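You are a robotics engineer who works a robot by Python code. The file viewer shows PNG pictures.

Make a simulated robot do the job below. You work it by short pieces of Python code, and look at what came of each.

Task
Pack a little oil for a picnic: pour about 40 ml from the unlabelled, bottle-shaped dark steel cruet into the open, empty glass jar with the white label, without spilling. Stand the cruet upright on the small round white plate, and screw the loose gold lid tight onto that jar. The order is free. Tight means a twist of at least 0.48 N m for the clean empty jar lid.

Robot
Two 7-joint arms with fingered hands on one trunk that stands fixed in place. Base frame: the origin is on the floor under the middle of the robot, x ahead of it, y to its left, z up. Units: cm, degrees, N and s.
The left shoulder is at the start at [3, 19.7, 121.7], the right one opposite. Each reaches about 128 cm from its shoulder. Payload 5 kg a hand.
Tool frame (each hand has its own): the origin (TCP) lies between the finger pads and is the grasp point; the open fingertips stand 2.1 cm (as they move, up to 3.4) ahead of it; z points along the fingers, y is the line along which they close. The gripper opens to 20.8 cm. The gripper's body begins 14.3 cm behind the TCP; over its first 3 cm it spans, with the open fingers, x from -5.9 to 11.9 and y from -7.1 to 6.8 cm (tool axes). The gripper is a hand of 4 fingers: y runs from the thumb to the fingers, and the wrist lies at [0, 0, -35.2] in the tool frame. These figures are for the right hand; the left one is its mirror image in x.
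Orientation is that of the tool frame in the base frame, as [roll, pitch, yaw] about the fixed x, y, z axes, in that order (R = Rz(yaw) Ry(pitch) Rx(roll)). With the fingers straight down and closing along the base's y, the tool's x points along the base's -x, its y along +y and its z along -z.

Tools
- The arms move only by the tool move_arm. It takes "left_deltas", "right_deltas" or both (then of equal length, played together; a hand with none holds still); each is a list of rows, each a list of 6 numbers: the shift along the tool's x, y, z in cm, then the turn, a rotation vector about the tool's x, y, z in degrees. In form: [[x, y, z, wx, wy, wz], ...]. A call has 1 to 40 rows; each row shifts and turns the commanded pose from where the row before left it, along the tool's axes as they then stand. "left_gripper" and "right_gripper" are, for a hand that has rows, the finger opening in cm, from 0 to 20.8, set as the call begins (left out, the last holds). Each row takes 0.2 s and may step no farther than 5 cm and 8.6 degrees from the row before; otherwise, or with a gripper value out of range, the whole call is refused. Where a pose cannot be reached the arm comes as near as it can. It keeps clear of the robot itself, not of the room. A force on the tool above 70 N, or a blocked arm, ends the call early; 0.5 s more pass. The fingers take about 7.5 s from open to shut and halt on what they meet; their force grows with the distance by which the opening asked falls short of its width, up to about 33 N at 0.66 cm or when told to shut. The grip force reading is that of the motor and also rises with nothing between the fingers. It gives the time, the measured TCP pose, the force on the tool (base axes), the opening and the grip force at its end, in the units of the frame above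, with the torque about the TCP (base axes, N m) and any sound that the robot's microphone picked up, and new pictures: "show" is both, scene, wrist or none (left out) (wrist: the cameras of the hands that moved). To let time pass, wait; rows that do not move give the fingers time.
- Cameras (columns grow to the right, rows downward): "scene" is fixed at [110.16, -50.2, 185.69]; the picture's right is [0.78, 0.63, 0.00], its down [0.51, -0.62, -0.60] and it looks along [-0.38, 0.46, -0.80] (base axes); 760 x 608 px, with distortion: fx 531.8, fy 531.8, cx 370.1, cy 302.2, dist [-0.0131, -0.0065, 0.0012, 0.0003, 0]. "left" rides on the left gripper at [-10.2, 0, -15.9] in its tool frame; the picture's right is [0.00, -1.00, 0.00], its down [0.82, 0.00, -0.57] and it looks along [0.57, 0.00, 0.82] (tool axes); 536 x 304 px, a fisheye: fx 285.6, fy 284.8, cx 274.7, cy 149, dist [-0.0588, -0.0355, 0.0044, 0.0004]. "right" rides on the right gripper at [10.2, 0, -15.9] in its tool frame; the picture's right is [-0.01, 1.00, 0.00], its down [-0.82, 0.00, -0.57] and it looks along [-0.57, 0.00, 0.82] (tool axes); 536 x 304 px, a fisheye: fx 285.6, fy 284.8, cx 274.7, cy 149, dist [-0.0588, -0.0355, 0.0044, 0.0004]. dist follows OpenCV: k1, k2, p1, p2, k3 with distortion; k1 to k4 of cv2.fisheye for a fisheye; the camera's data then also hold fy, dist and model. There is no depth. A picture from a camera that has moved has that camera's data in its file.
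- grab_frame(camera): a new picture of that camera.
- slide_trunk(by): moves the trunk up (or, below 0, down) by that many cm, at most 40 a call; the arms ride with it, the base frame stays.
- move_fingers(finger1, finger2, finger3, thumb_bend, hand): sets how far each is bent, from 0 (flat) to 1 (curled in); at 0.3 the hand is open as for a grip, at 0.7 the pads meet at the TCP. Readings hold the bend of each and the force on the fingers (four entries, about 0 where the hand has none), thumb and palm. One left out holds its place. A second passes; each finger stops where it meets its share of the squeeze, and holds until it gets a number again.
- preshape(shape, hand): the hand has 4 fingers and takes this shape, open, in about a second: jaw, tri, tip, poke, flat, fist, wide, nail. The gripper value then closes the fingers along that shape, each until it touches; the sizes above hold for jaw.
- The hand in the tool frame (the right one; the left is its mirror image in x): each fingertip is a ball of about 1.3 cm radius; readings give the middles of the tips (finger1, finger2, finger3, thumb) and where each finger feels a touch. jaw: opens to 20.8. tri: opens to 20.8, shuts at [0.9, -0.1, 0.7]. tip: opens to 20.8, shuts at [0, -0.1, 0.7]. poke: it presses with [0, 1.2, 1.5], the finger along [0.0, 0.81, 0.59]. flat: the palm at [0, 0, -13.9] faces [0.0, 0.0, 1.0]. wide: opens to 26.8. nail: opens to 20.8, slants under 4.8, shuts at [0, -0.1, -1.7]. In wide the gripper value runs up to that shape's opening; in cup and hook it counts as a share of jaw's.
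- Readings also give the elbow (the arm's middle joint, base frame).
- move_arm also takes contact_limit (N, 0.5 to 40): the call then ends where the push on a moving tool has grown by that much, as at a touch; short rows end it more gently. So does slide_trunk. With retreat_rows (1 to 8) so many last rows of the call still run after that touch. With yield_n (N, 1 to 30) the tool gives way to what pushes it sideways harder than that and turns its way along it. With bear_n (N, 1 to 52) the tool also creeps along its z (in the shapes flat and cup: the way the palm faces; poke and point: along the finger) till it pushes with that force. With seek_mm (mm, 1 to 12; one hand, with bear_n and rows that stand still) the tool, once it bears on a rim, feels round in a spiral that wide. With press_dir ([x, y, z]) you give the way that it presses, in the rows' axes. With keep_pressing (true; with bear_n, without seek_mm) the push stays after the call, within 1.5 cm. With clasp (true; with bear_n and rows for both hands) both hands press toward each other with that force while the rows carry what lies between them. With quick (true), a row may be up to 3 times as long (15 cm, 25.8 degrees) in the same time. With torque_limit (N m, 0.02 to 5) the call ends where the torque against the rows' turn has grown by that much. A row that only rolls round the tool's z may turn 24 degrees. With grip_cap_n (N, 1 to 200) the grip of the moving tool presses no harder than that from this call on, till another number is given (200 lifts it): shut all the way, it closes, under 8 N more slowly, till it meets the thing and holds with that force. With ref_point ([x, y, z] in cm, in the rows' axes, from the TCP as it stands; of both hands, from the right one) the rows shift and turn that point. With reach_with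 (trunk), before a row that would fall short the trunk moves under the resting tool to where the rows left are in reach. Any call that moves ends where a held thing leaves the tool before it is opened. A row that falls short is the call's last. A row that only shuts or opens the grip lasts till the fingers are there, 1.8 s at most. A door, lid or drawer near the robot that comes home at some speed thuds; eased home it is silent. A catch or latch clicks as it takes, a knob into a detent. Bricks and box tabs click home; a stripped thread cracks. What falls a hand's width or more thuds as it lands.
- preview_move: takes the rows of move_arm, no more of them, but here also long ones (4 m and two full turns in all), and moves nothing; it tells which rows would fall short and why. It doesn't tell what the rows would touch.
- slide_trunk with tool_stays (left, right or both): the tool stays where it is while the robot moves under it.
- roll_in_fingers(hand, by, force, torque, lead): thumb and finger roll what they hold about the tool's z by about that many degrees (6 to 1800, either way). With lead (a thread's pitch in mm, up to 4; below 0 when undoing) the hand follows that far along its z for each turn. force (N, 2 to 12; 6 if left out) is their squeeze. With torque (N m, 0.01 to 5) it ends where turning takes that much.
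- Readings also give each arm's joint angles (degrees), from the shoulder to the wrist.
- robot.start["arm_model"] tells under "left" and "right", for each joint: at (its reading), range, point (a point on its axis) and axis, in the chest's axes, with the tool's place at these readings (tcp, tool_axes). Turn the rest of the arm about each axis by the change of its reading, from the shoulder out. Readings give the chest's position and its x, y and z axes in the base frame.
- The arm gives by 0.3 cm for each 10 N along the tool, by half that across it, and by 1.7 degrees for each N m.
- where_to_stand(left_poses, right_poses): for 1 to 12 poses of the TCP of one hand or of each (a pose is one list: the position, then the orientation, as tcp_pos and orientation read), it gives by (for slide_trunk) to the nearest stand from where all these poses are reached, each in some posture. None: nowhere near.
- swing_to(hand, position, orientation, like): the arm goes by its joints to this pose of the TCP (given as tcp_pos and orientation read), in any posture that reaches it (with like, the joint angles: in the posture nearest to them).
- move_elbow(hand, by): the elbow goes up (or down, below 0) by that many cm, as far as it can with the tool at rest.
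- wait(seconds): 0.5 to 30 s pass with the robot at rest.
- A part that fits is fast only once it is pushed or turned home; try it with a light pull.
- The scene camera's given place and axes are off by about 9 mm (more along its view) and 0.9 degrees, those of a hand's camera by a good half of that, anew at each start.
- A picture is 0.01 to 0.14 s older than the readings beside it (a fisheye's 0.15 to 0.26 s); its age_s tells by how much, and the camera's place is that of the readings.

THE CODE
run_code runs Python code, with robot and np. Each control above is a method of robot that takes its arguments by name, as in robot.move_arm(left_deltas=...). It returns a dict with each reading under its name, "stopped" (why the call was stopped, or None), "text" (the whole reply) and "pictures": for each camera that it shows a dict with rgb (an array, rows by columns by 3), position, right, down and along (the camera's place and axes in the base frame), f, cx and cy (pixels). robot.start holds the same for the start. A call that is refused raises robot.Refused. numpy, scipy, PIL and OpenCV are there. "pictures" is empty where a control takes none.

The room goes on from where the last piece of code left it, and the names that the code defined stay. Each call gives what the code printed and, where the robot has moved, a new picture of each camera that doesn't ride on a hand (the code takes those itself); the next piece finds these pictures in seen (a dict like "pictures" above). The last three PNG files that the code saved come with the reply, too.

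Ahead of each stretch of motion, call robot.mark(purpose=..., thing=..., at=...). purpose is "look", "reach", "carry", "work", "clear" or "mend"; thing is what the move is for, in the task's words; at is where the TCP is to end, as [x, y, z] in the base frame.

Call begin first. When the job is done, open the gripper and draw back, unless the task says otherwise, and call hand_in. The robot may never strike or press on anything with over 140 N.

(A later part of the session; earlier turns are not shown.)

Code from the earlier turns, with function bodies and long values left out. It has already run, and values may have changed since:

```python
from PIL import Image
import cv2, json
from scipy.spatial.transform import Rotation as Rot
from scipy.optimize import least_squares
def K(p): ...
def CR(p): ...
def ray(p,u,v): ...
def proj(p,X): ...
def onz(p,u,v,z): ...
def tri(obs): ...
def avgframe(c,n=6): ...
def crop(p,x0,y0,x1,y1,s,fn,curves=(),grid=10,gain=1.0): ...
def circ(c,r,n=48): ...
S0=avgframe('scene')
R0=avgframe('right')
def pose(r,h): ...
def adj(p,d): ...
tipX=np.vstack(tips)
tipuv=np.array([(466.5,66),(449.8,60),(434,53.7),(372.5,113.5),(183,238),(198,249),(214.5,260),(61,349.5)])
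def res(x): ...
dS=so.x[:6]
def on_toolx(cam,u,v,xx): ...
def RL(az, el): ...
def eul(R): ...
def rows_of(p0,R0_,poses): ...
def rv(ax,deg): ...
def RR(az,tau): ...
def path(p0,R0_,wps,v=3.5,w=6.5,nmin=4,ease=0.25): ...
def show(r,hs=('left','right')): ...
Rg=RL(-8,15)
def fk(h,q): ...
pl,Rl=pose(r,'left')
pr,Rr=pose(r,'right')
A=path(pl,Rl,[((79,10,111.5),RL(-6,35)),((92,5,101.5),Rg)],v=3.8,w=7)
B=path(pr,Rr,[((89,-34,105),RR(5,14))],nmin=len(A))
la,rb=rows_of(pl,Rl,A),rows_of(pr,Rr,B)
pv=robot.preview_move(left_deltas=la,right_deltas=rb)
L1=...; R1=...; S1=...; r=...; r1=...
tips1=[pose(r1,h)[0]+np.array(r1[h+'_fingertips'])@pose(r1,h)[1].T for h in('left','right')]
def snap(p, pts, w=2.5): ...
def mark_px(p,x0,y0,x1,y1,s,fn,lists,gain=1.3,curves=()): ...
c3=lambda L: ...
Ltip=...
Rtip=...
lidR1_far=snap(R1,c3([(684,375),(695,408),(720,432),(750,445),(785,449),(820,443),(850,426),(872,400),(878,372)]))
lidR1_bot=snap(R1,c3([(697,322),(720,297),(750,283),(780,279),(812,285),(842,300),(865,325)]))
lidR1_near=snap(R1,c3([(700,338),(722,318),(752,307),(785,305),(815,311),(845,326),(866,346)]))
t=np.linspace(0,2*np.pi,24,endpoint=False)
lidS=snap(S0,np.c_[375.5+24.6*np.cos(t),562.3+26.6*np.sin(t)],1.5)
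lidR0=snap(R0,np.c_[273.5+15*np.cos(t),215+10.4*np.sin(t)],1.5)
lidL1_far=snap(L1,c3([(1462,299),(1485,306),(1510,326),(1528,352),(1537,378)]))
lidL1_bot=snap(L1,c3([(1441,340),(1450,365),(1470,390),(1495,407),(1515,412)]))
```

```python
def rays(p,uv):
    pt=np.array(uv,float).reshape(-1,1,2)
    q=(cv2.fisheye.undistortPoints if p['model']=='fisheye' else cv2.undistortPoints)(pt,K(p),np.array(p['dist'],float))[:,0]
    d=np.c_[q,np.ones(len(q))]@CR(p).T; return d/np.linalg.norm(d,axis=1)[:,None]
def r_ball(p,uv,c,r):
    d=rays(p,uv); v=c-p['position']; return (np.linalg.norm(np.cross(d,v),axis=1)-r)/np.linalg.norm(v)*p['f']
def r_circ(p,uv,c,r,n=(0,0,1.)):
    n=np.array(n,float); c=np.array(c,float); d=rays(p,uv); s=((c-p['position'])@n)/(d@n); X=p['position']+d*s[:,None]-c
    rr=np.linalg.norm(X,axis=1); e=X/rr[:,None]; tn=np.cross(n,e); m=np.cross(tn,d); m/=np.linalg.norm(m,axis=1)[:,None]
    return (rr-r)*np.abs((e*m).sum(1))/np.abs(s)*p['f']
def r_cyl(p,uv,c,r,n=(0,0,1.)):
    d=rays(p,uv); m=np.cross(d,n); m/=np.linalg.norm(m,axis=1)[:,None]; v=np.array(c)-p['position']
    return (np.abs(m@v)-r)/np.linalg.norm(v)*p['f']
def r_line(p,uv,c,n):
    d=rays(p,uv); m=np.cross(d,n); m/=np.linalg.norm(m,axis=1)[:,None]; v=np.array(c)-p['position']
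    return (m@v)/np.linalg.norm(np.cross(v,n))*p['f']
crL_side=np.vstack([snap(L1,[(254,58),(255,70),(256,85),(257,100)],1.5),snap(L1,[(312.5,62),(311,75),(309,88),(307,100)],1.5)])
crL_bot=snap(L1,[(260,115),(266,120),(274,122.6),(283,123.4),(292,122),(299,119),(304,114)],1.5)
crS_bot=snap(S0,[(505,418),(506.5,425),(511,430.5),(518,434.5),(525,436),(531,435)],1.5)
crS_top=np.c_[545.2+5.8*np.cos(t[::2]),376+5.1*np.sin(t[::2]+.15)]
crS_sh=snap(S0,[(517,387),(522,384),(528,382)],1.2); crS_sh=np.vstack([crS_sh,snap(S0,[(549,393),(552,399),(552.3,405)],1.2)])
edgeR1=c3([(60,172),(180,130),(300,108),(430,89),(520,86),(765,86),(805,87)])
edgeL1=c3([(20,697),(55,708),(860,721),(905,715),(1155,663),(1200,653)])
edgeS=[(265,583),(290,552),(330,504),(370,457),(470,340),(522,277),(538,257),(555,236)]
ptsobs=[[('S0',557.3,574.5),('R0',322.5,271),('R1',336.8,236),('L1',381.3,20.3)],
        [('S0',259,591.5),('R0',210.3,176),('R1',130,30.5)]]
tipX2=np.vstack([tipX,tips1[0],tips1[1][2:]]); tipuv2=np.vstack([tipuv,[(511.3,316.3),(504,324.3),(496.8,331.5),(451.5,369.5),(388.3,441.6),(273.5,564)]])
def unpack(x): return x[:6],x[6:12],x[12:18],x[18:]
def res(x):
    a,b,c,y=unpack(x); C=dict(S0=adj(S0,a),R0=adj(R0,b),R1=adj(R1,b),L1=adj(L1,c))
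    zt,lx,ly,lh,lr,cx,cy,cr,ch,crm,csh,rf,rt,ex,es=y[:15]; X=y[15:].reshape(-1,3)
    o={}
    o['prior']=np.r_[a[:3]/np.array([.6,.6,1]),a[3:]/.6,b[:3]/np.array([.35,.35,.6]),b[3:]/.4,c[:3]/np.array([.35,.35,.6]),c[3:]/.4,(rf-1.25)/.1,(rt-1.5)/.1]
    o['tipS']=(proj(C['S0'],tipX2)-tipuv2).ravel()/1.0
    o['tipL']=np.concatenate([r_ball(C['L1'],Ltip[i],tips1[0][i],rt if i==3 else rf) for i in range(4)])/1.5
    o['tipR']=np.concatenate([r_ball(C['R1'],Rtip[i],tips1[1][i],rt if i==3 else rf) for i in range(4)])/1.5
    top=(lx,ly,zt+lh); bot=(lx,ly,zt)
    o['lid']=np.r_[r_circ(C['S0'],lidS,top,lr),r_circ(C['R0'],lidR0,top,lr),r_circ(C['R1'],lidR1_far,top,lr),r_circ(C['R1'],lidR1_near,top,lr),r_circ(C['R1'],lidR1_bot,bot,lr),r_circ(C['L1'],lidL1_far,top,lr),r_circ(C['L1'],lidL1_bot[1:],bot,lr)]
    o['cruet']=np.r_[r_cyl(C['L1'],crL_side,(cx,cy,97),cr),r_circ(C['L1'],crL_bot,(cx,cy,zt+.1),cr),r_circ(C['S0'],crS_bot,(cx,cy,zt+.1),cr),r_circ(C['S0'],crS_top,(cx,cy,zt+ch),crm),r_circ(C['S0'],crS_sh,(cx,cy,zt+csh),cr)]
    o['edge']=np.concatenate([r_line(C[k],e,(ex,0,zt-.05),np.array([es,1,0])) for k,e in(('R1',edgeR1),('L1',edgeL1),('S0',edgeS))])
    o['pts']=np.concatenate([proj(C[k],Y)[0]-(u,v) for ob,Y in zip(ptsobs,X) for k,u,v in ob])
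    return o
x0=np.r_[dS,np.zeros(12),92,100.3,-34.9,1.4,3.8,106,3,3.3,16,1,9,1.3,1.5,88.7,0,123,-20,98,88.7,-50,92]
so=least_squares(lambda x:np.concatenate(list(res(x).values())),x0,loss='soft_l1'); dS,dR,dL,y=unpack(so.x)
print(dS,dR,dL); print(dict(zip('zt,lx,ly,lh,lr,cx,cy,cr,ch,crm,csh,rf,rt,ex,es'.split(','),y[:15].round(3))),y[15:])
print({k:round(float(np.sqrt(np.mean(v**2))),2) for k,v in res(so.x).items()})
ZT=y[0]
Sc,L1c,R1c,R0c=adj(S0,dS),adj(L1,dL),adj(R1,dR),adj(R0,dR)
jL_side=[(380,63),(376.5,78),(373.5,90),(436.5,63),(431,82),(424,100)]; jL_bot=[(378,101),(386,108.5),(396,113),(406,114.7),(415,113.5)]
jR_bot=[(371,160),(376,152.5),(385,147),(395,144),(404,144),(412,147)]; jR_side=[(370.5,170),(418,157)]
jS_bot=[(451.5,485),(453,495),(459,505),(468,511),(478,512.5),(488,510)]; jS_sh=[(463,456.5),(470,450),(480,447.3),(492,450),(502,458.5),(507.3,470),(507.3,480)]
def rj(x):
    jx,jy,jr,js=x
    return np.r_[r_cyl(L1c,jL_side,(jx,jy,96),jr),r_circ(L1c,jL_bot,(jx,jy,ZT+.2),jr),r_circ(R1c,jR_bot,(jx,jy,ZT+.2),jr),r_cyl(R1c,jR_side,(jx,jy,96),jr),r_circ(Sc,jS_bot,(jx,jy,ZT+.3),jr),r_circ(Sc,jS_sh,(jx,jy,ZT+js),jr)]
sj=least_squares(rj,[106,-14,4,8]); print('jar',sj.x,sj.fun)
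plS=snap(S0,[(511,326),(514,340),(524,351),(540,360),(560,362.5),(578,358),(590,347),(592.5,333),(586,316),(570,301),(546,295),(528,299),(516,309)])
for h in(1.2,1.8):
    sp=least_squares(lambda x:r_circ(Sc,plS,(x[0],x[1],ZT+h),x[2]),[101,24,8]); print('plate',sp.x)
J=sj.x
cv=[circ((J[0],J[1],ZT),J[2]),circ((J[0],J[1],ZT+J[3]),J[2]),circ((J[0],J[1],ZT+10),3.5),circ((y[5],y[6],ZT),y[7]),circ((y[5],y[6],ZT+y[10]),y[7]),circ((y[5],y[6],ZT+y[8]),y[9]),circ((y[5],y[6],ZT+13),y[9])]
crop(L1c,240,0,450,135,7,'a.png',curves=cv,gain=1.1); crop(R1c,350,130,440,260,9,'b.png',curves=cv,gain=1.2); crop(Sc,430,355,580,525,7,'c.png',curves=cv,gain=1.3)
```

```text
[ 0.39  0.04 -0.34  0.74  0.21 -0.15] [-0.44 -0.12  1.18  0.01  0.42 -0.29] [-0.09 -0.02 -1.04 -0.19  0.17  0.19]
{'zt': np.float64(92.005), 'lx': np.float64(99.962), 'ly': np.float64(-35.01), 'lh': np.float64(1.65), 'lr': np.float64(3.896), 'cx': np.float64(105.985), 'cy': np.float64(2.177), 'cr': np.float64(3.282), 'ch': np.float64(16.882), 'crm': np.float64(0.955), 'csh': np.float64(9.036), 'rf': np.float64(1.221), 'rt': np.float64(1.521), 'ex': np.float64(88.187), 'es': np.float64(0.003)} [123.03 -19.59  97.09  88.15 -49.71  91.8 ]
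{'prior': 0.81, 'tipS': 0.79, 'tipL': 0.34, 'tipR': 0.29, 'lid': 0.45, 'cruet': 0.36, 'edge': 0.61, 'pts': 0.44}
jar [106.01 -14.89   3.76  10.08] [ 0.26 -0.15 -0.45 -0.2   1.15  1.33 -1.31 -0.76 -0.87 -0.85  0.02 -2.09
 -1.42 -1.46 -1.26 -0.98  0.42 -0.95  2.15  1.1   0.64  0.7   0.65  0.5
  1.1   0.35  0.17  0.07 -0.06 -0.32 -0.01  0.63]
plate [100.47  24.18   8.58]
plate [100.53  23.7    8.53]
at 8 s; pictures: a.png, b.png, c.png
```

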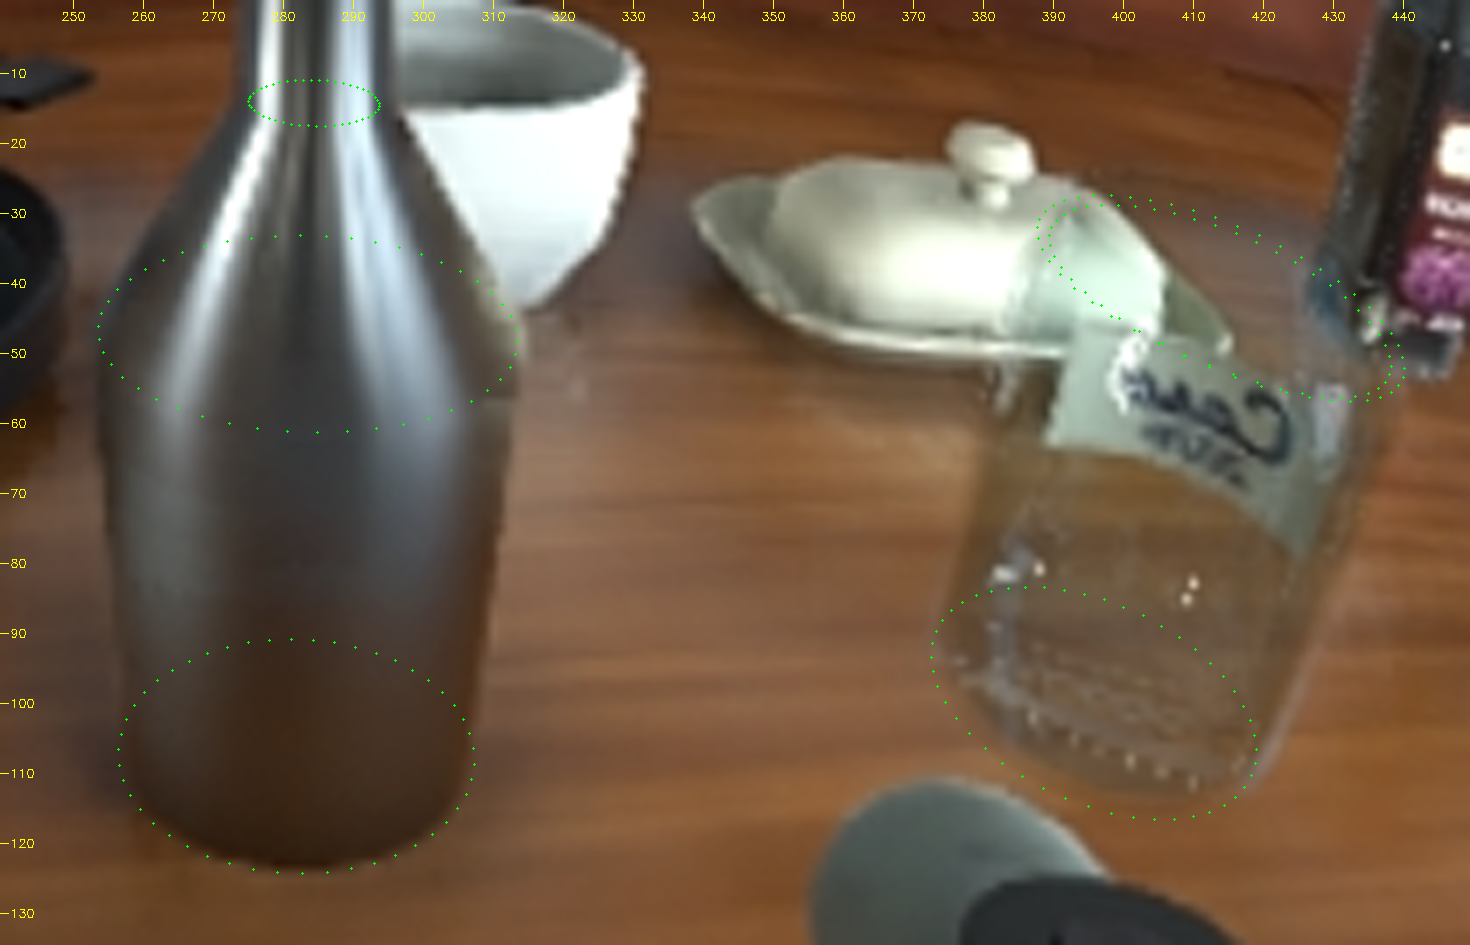

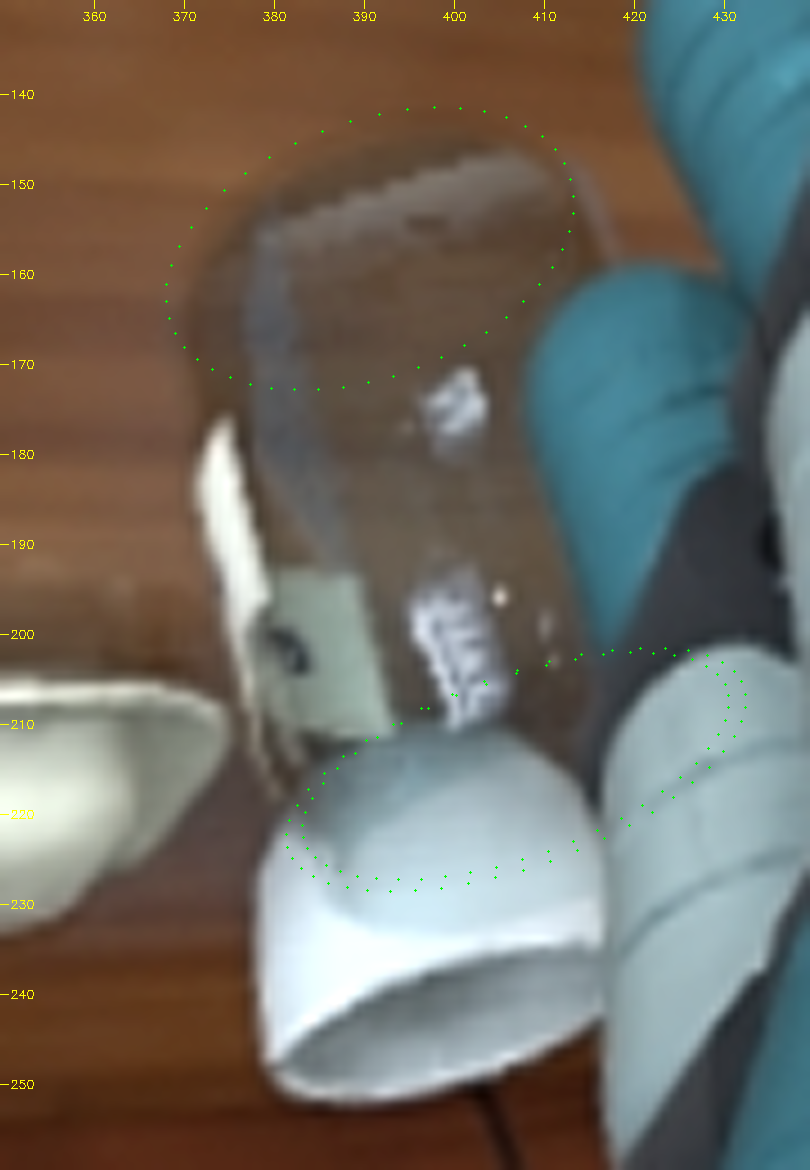

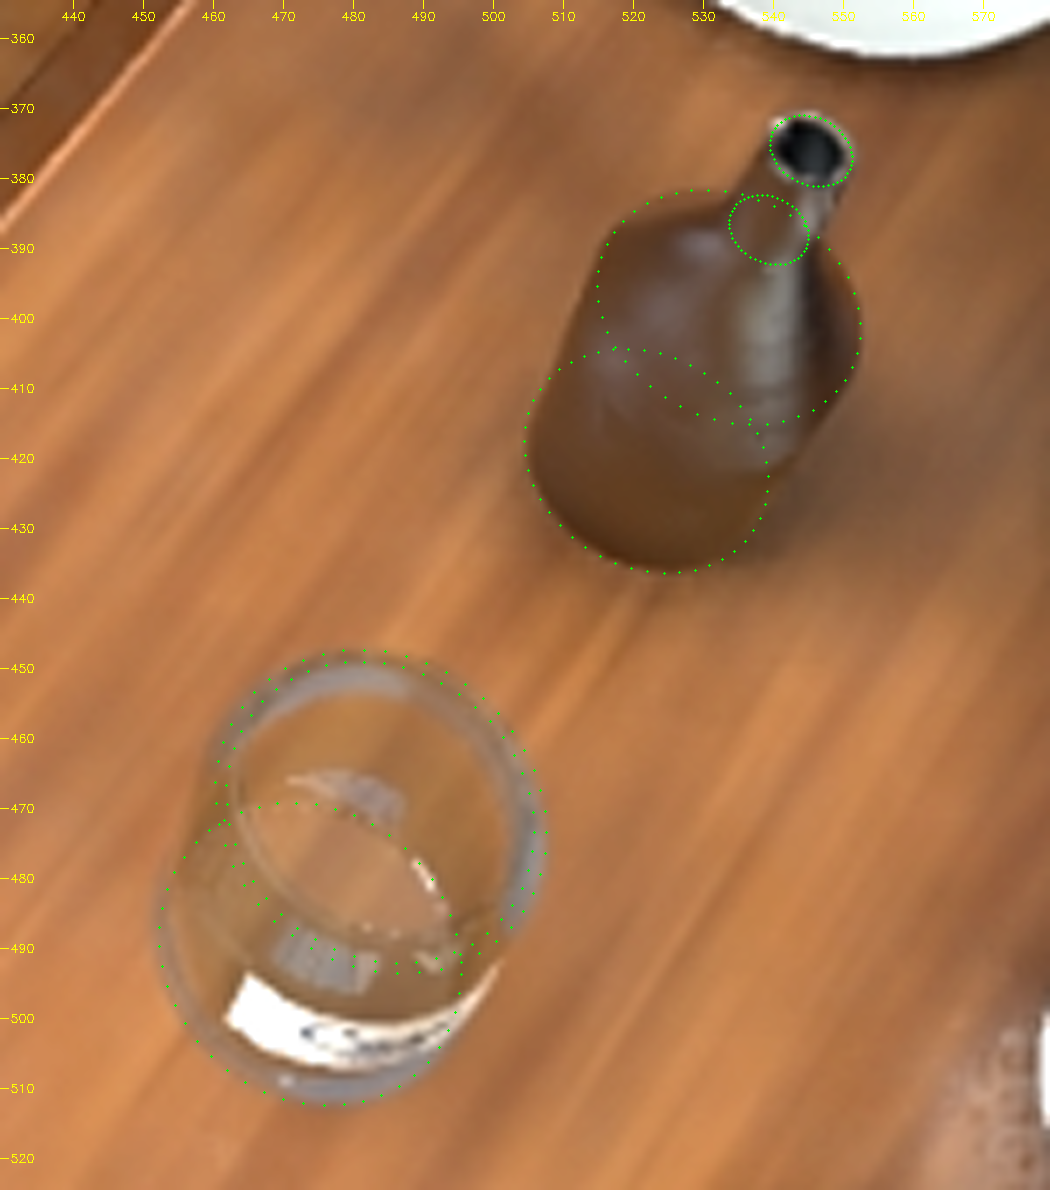

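```python
CRU=np.array([106.0,2.15,ZT]); JAR=np.array([106.05,-14.8,ZT]); LID=np.array([99.96,-35.01,ZT]); PLATE=np.array([100.5,23.8,ZT])
Rg=RL(-8,8); Pg=CRU+[0,0,5.35]-0.6*Rg[:,2]
robot.mark(purpose='reach',thing='cruet',at=Pg.round(1).tolist())
pl,Rl=pose(r,'left')
A=path(pl,Rl,[(Pg-5*Rg[:,2]+[0,0,.3],Rg),(Pg,Rg)],v=2.2)
r=robot.move_arm(left_deltas=rows_of(pl,Rl,A),left_gripper=9.5,show='both'); show(r,['left']); print(Pg)
r2=r; L2=avgframe('left'); S2=avgframe('scene')
crop(adj(L2,dL),0,0,536,304,3,'a.png',grid=20,curves=cv); crop(adj(S2,dS),400,270,620,530,5,'b.png',curves=cv)
```

```text
t 10.5 stopped None
left {'tcp_pos': [105.22, 1.84, 97.34], 'orientation': [-179.0, 82.0, 172.7], 'ft_force': [-0.7, -0.5, -0.8], 'ft_torque': [0.0, -0.07, -0.04], 'finger_gap': 9.51, 'grasp_force': 0.2, 'shape': 'jaw', 'bend': [0.52, 0.52, 0.52, 0.52], 'finger forces': [0.1, 0.1, 0.0, 0.0, 0.0, 0.0], 'fingertips': [[-3.67, 5.95, 0.89], [0.01, 5.97, 0.91], [3.68, 6.02, 0.92], [-0.03, -6.22, 0.62]], 'joint angles': [-32.1, 75.2, -40.3, 90.2, 5.9, -54.1, 107.3], 'elbow': [44.46, 1.61, 138.57]}
{"left joints allow a turn about the tool's z of": [340.0, -200.0], 'trunk travel left (down, up)': [-7.4, 41.6], 'chest position': [0.61, -0.14, 121.82], 'stops so far': 1}
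[105.41   2.23  97.44]
at 10 s; pictures: scene, a.png, b.png
```

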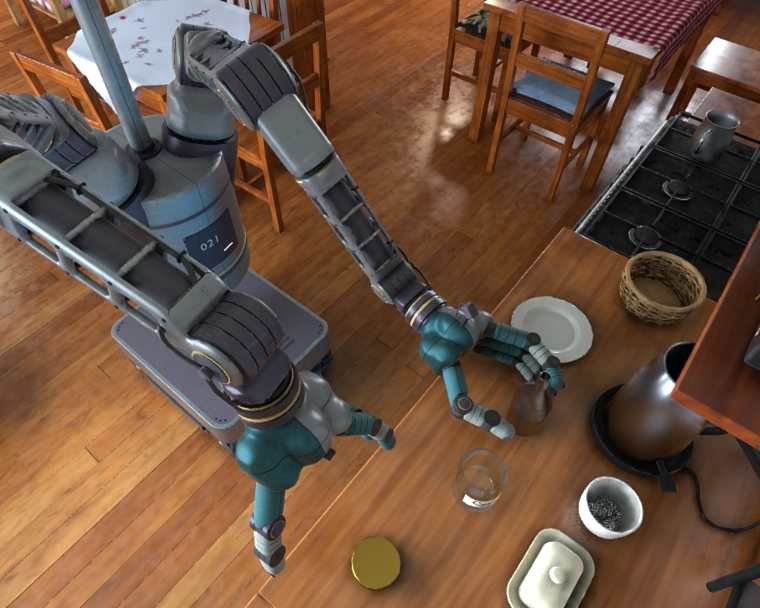

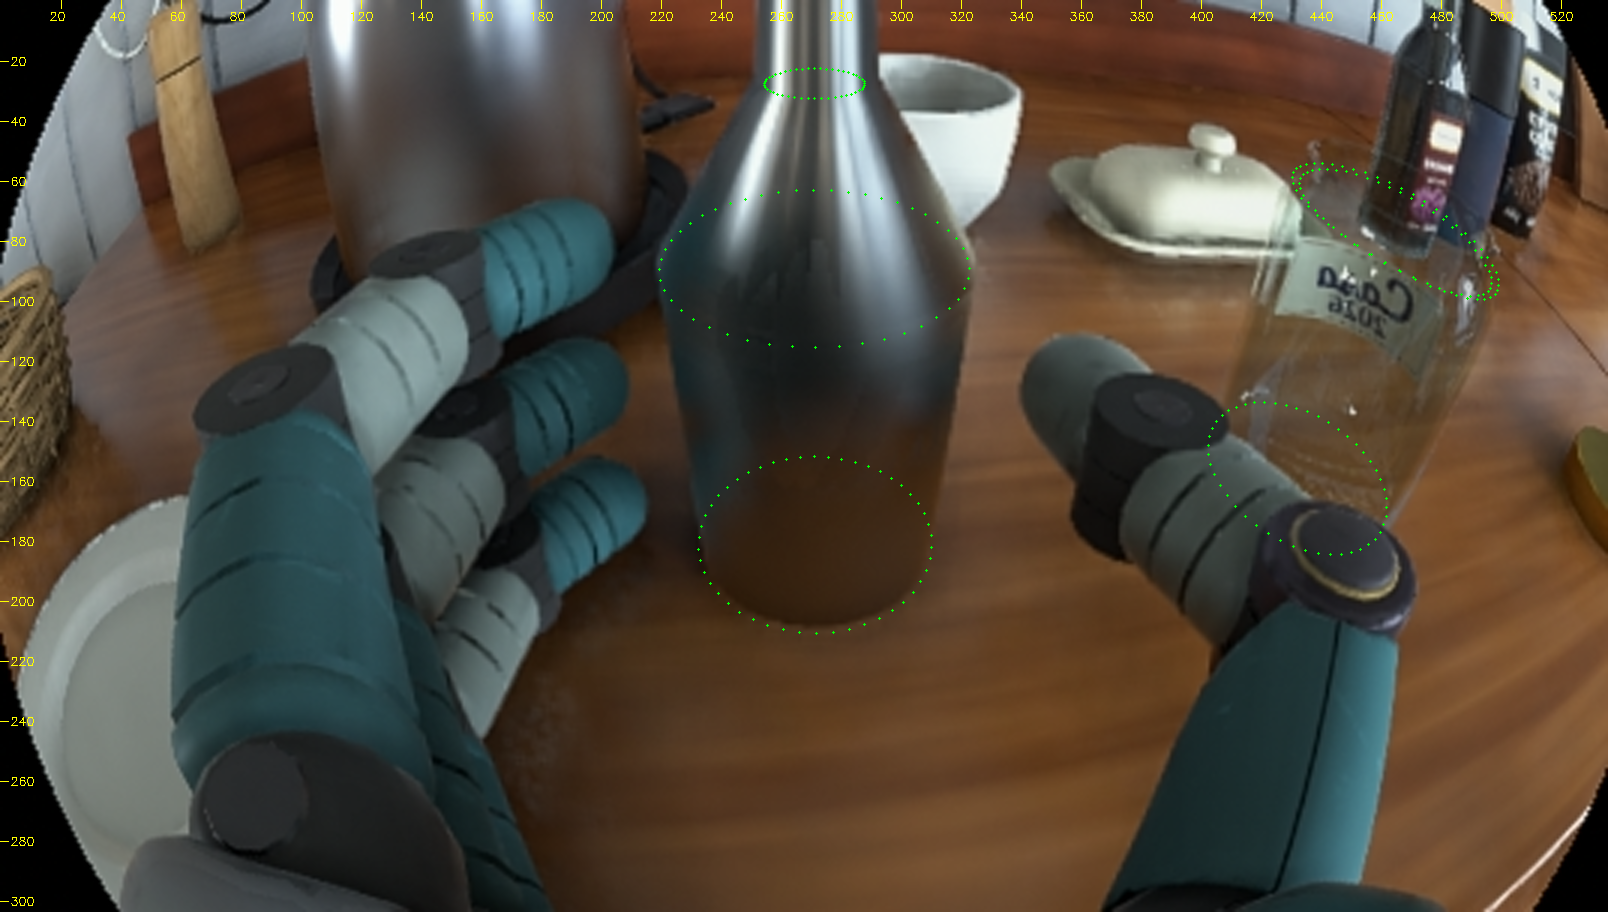

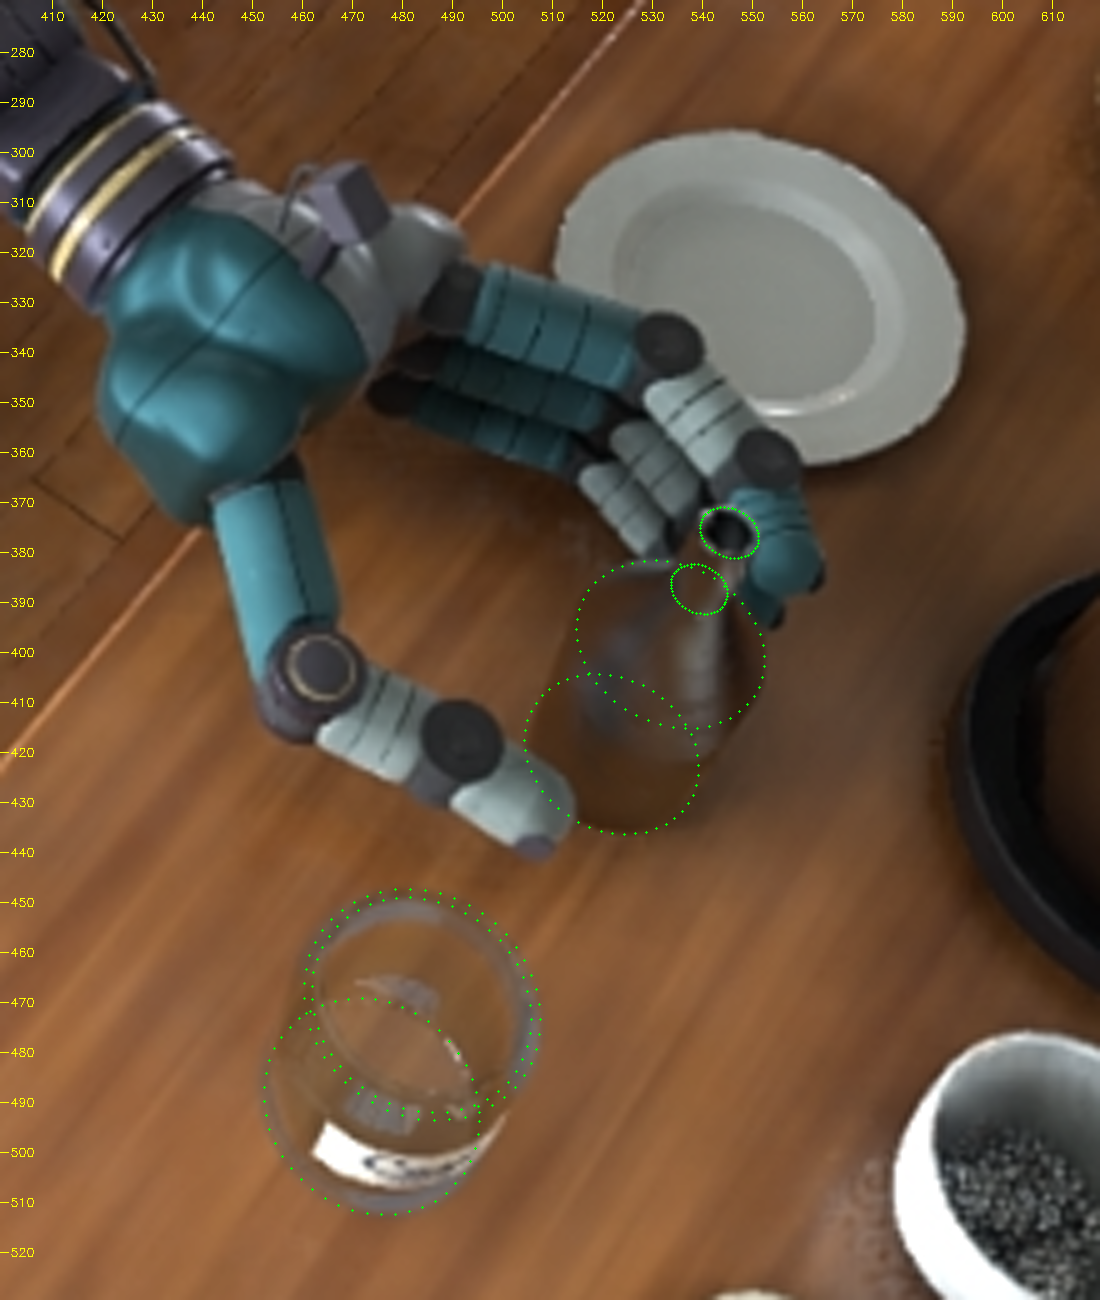

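```python
cmd={'left':((Pg+pose(r,'left')[0])/2,Rg),'right':pose(r1,'right')}
LOG=[]
def go(left=None,right=None,blend=0.3,**kw):
    global r
    a={}
    if left is not None and right is not None:
        n=max(len(left),len(right)); left=left+[left[-1]]*(n-len(left)); right=right+[right[-1]]*(n-len(right))
    for h,L in(('left',left),('right',right)):
        if L is not None: a[h+'_deltas']=np.round(rows_of(*cmd[h],L),4).tolist()
    r=robot.move_arm(**a,**kw); LOG.append(r)
    for h,L in(('left',left),('right',right)):
        if h+'_tcp_pos' not in r: continue
        pm,Rm=pose(r,h)
        if r['stopped']: cmd[h]=(pm,Rm)
        elif L is not None:
            p,R=L[-1]; e=pm-p; w=Rot.from_matrix(Rm@R.T).as_rotvec()
            print(h,'err',e,np.degrees(w))
            cmd[h]=(p+blend*e,Rot.from_rotvec(blend*w).as_matrix()@R)
    return r
go(left=[(Pg,Rg)],left_gripper=0,blend=0); show(r,['left'])
```

```text
left err [-0.01 -0.06 -0.12] [-0.11  0.12 -0.29]
t 11.2 stopped None
left {'tcp_pos': [105.4, 2.17, 97.32], 'orientation': [-179.1, 81.9, 172.6], 'ft_force': [0.8, -0.8, -0.2], 'ft_torque': [-0.07, 0.02, -0.02], 'finger_gap': 8.03, 'grasp_force': 0.0, 'shape': 'jaw', 'bend': [0.55, 0.55, 0.55, 0.54], 'finger forces': [0.0, 0.0, 0.0, 0.1, 0.1, 0.0], 'fingertips': [[-3.66, 5.27, 0.91], [0.06, 5.32, 0.95], [3.7, 5.25, 0.89], [0.02, -5.65, 0.5]], 'joint angles': [-31.9, 75.1, -40.3, 90.0, 5.7, -54.0, 107.3], 'elbow': [44.28, 1.6, 138.34]}
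{"left joints allow a turn about the tool's z of": [340.0, -200.0], 'trunk travel left (down, up)': [-7.4, 41.6], 'chest position': [0.63, -0.14, 121.83], 'stops so far': 1}
at 11 s; pictures: scene
```

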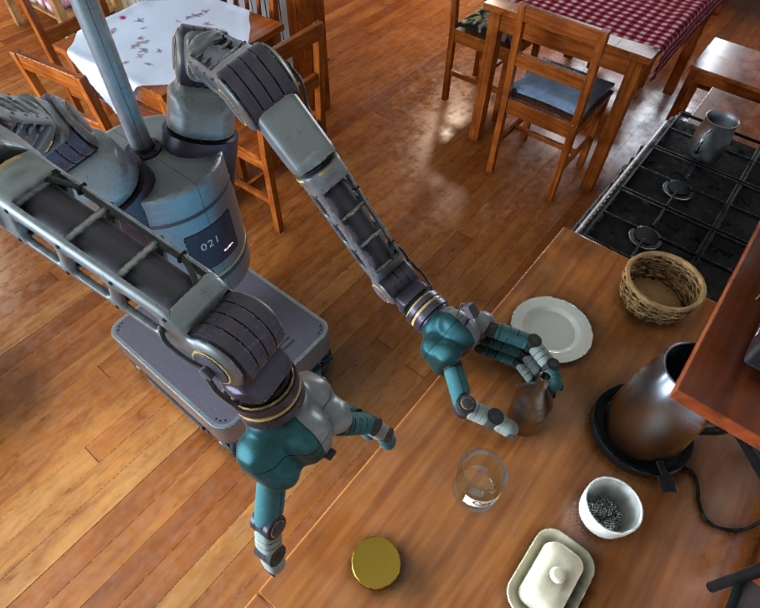

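```python
go(left=[cmd['left']],left_gripper=0,blend=0); show(r,['left'])
r3=r; L3=avgframe('left'); S3=avgframe('scene')
crop(adj(L3,dL),0,0,536,304,3,'a.png',grid=20,curves=cv[3:]); crop(adj(S3,dS),400,270,620,530,5,'b.png',curves=cv[3:])
crop(adj(L3,dL),395,30,520,190,7,'c.png',gain=1.6)
```

```text
left err [-0.   -0.01 -0.16] [-0.1   0.11 -0.29]
t 13.1 stopped None
left {'tcp_pos': [105.41, 2.22, 97.28], 'orientation': [-179.2, 81.9, 172.5], 'ft_force': [0.2, -0.3, 0.1], 'mean force': [0.65, 0.08, -0.16], 'ft_torque': [-0.01, -0.02, -0.05], 'finger_gap': 5.91, 'grasp_force': 32.9, 'shape': 'jaw', 'bend': [0.59, 0.59, 0.59, 0.58], 'finger forces': [10.4, 10.4, 10.3, 0.0, 31.4, 0.0], 'fingertips': [[-3.67, 4.03, 0.78], [0.01, 4.05, 0.79], [3.63, 4.05, 0.8], [0.05, -4.46, 0.5]], 'touch': [[-3.75, 3.11, 0.68], [-0.02, 3.05, 0.69], [3.69, 3.08, 0.65], [0.0, -3.3, 0.75]], 'joint angles': [-31.8, 75.0, -40.3, 90.2, 5.6, -54.1, 107.4], 'elbow': [44.39, 1.45, 138.41]}
{"left joints allow a turn about the tool's z of": [340.0, -200.0], 'trunk travel left (down, up)': [-7.4, 41.6], 'chest position': [0.65, -0.14, 121.83], 'stops so far': 1}
at 13 s; pictures: scene, a.png, b.png, c.png
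```

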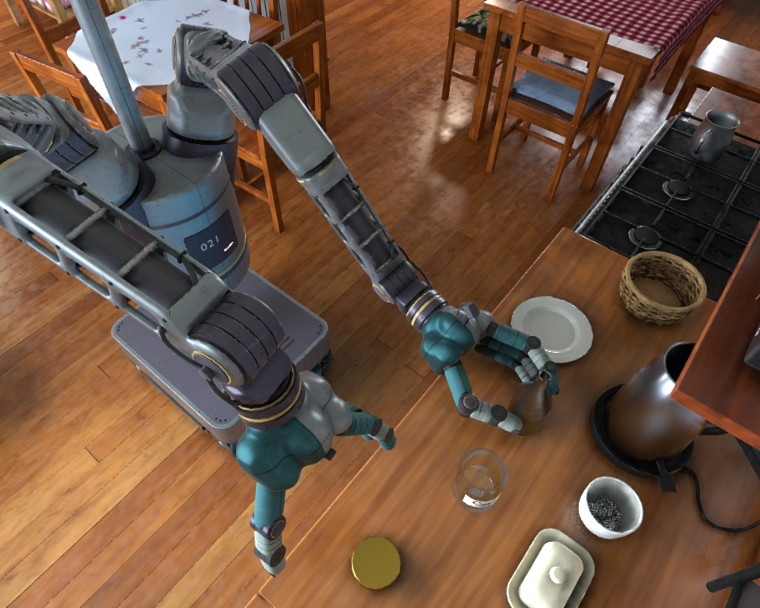

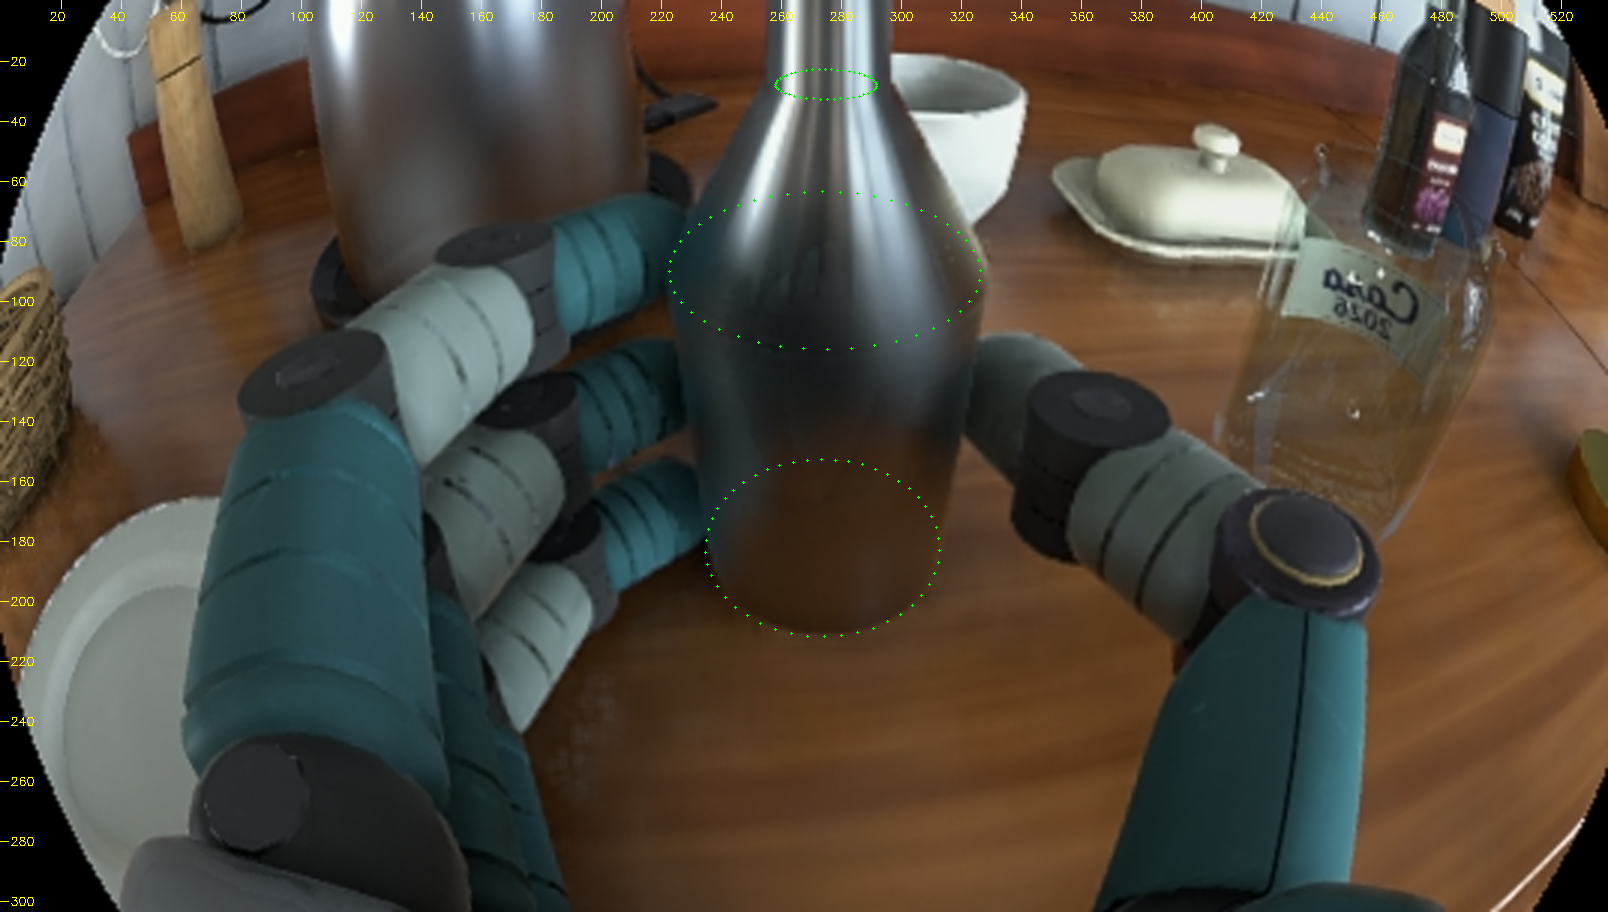

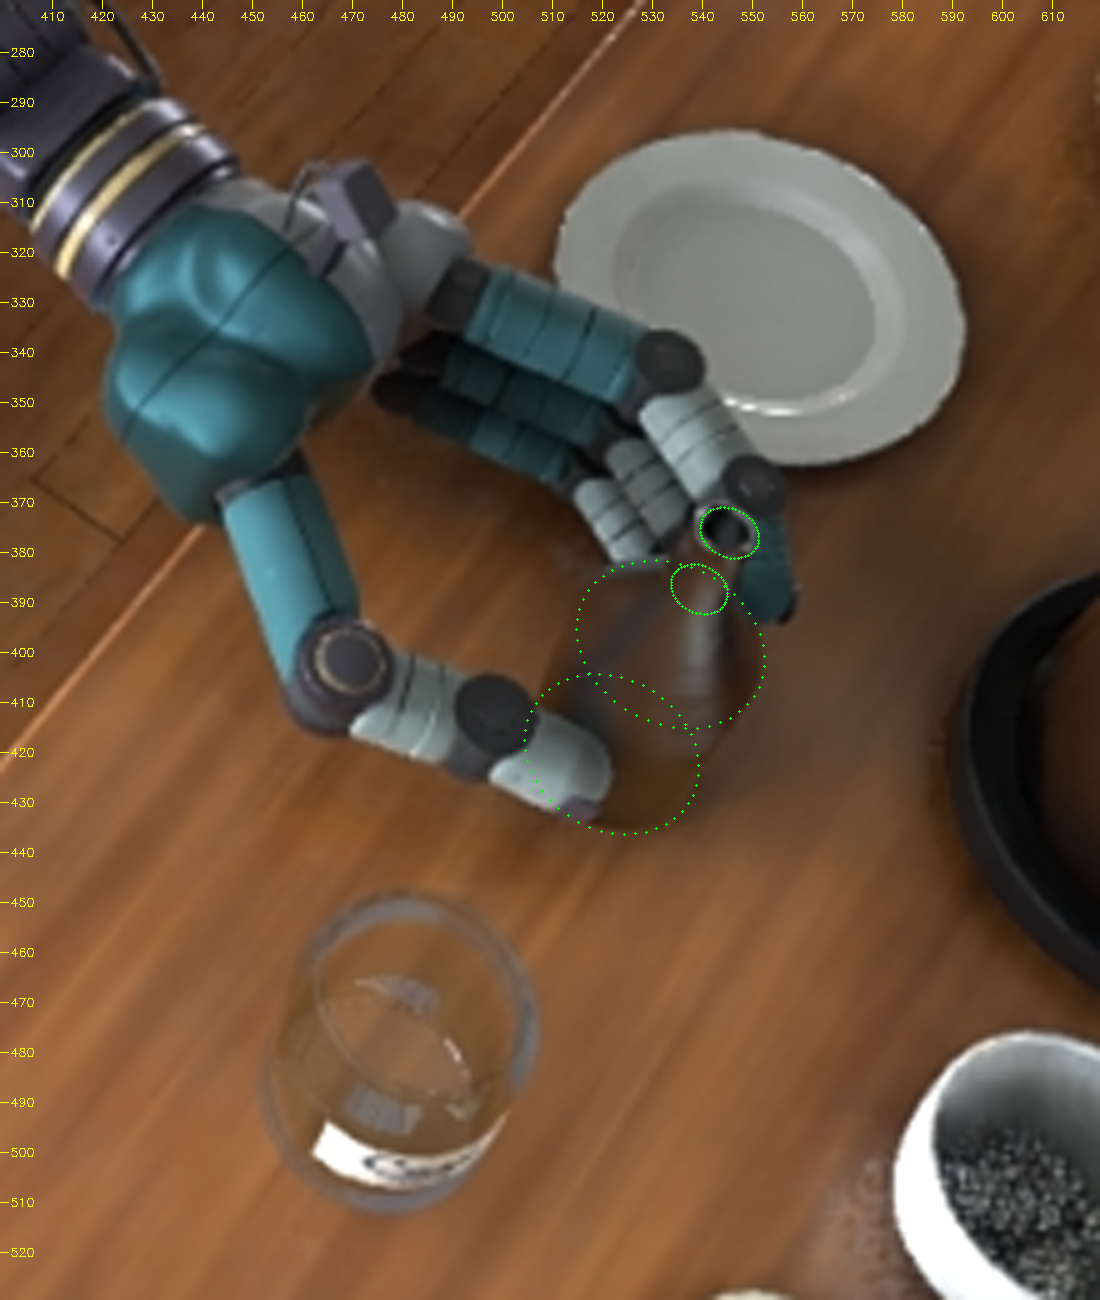

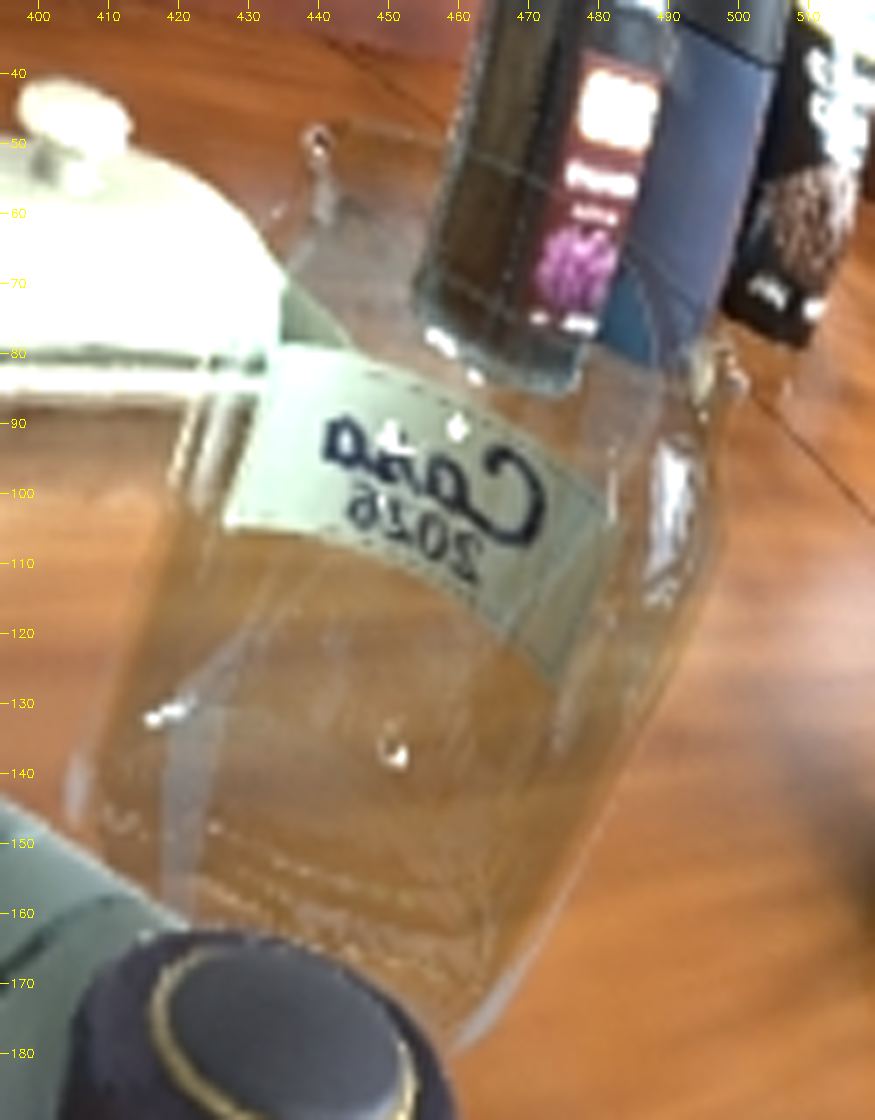

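```python
L3c=adj(L3,dL)
rimL3=[(438.3,48.5),(450,47.7),(468,53.7),(485,66),(497,78),(501.3,85),(460,69.5),(470,75)]
sideL3=[(403.7,142),(411,121),(419,97),(497,106),(489.5,126),(478,151),(466.5,174)]
def rj(x):
    jx,jy,jr,jh,nr=x
    return np.r_[r_cyl(L1c,jL_side,(jx,jy,96),jr),r_cyl(R1c,jR_side,(jx,jy,96),jr),r_cyl(L3c,sideL3,(jx,jy,96),jr),r_circ(Sc,jS_bot,(jx,jy,ZT+.6),jr),r_circ(L3c,rimL3,(jx,jy,ZT+jh),nr),r_circ(R1c,[(386,229),(393,232.5),(403,232.5),(413,230)],(jx,jy,ZT+jh),nr),r_circ(Sc,jS_sh[1:6],(jx,jy,ZT+jh),nr)]
sj=least_squares(rj,[106,-14.8,3.9,10.8,3.5]); print('jar',sj.x,sj.fun); J=sj.x; JAR=np.array([J[0],J[1],ZT])
# cruet interior
g=np.mgrid[-3.2:3.2:.08,-3.2:3.2:.08,.3:16.9:.08].reshape(3,-1).T+.04
g=g[np.hypot(g[:,0],g[:,1])<np.interp(g[:,2],[0,9,13,16.9],[3.12,3.12,1.0,.85])]
def Vcap(th):
    th=np.radians(th); return ((g[:,2]*np.cos(th)-g[:,0]*np.sin(th))<16.9*np.cos(th)-.85*np.sin(th)).sum()*.08**3
print([(a,round(Vcap(a))) for a in (0,30,45,50,55,60,65,70,72,74,76,78,80,82,84,86,88,90,92,94,96,100,105)])
p3,R3=pose(r3,'left')
ax_t=R3.T@np.array([0,0,1.]); mouth_t=R3.T@(CRU+[-.1,-.03,16.9]-p3); base_t=R3.T@(CRU-p3); print(ax_t,mouth_t,base_t)
def pour_pose(roll,h,back=1.0):
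    R=Rg@rv([0,0,1],roll); a=R@ax_t; hd=np.array([a[0],a[1],0]); hd/=np.linalg.norm(hd)
    dn=np.array([0,0,-1.])+a*a[2]; dn/=np.linalg.norm(dn)
    lip=JAR+[0,0,J[3]+h]-back*hd
    return lip-0.9*dn-R@mouth_t,R
tilt=lambda R:np.degrees(np.arccos((R@ax_t)[2]))
for ro,h in((45,7),(55,4.8),(65,3),(75,2.2),(85,2),(100,2)):
    p,R=pour_pose(ro,h); cam=dict(L3c); T=R@R3.T; cam['position']=p+T@(L3c['position']-p3)
    for k in('right','down','along'): cam[k]=T@L3c[k]
    print(ro,round(tilt(R),1),p,'thumb knuckle',p+R@[0,-9,-8],'jar base in cam',proj(cam,[JAR+[0,0,1],JAR+[0,3.7,1],JAR+[-3.7,0,1]]).round().tolist())
```

```text
jar [106.   -14.83   3.91  11.11   3.35] [-1.09 -1.5  -1.8  -1.    0.34  0.52 -1.65  0.85  0.6   0.94  0.87 -1.55
 -0.6   0.15  1.56  0.56  0.44  0.7   0.67  0.37  0.66  1.32  0.16  0.44
 -1.35 -1.6   0.98 -1.21 -1.67 -0.03 -0.98 -0.37 -0.06  1.09 -0.06 -0.68
 -0.62  0.77]
[(0, 335), (30, 334), (45, 333), (50, 333), (55, 332), (60, 332), (65, 330), (70, 318), (72, 309), (74, 298), (76, 282), (78, 261), (80, 237), (82, 211), (84, 184), (86, 157), (88, 130), (90, 101), (92, 78), (94, 55), (96, 34), (100, 8), (105, 0)]
[-0.99 -0.   -0.14] [-11.58  -0.05  -1.14] [5.14 0.03 1.33]
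45 44.6 [107.47  -5.08 102.51] thumb knuckle [ 97.86 -10.16  97.33] jar base in cam [[436.0, 128.0], [407.0, 157.0], [462.0, 152.0]]
55 54.5 [107.86  -3.95 101.95] thumb knuckle [98.28 -7.82 95.76] jar base in cam [[448.0, 90.0], [423.0, 126.0], [478.0, 112.0]]
65 64.4 [108.24  -3.13 101.97] thumb knuckle [98.74 -5.64 95.  ] jar base in cam [[453.0, 55.0], [433.0, 96.0], [486.0, 71.0]]
75 74.2 [108.58  -2.64 103.1 ] thumb knuckle [99.21 -3.67 95.61] jar base in cam [[456.0, 26.0], [444.0, 70.0], [490.0, 37.0]]
85 84.1 [108.89  -2.49 104.9 ] thumb knuckle [99.7  -1.99 97.14] jar base in cam [[458.0, 0.0], [455.0, 46.0], [492.0, 7.0]]
100 98.8 [109.25  -2.92 107.89] thumb knuckle [100.4   -0.1  100.22] jar base in cam [[454.0, -37.0], [464.0, 8.0], [485.0, -36.0]]
at 13 s; pictures: none, as the robot has not moved
```

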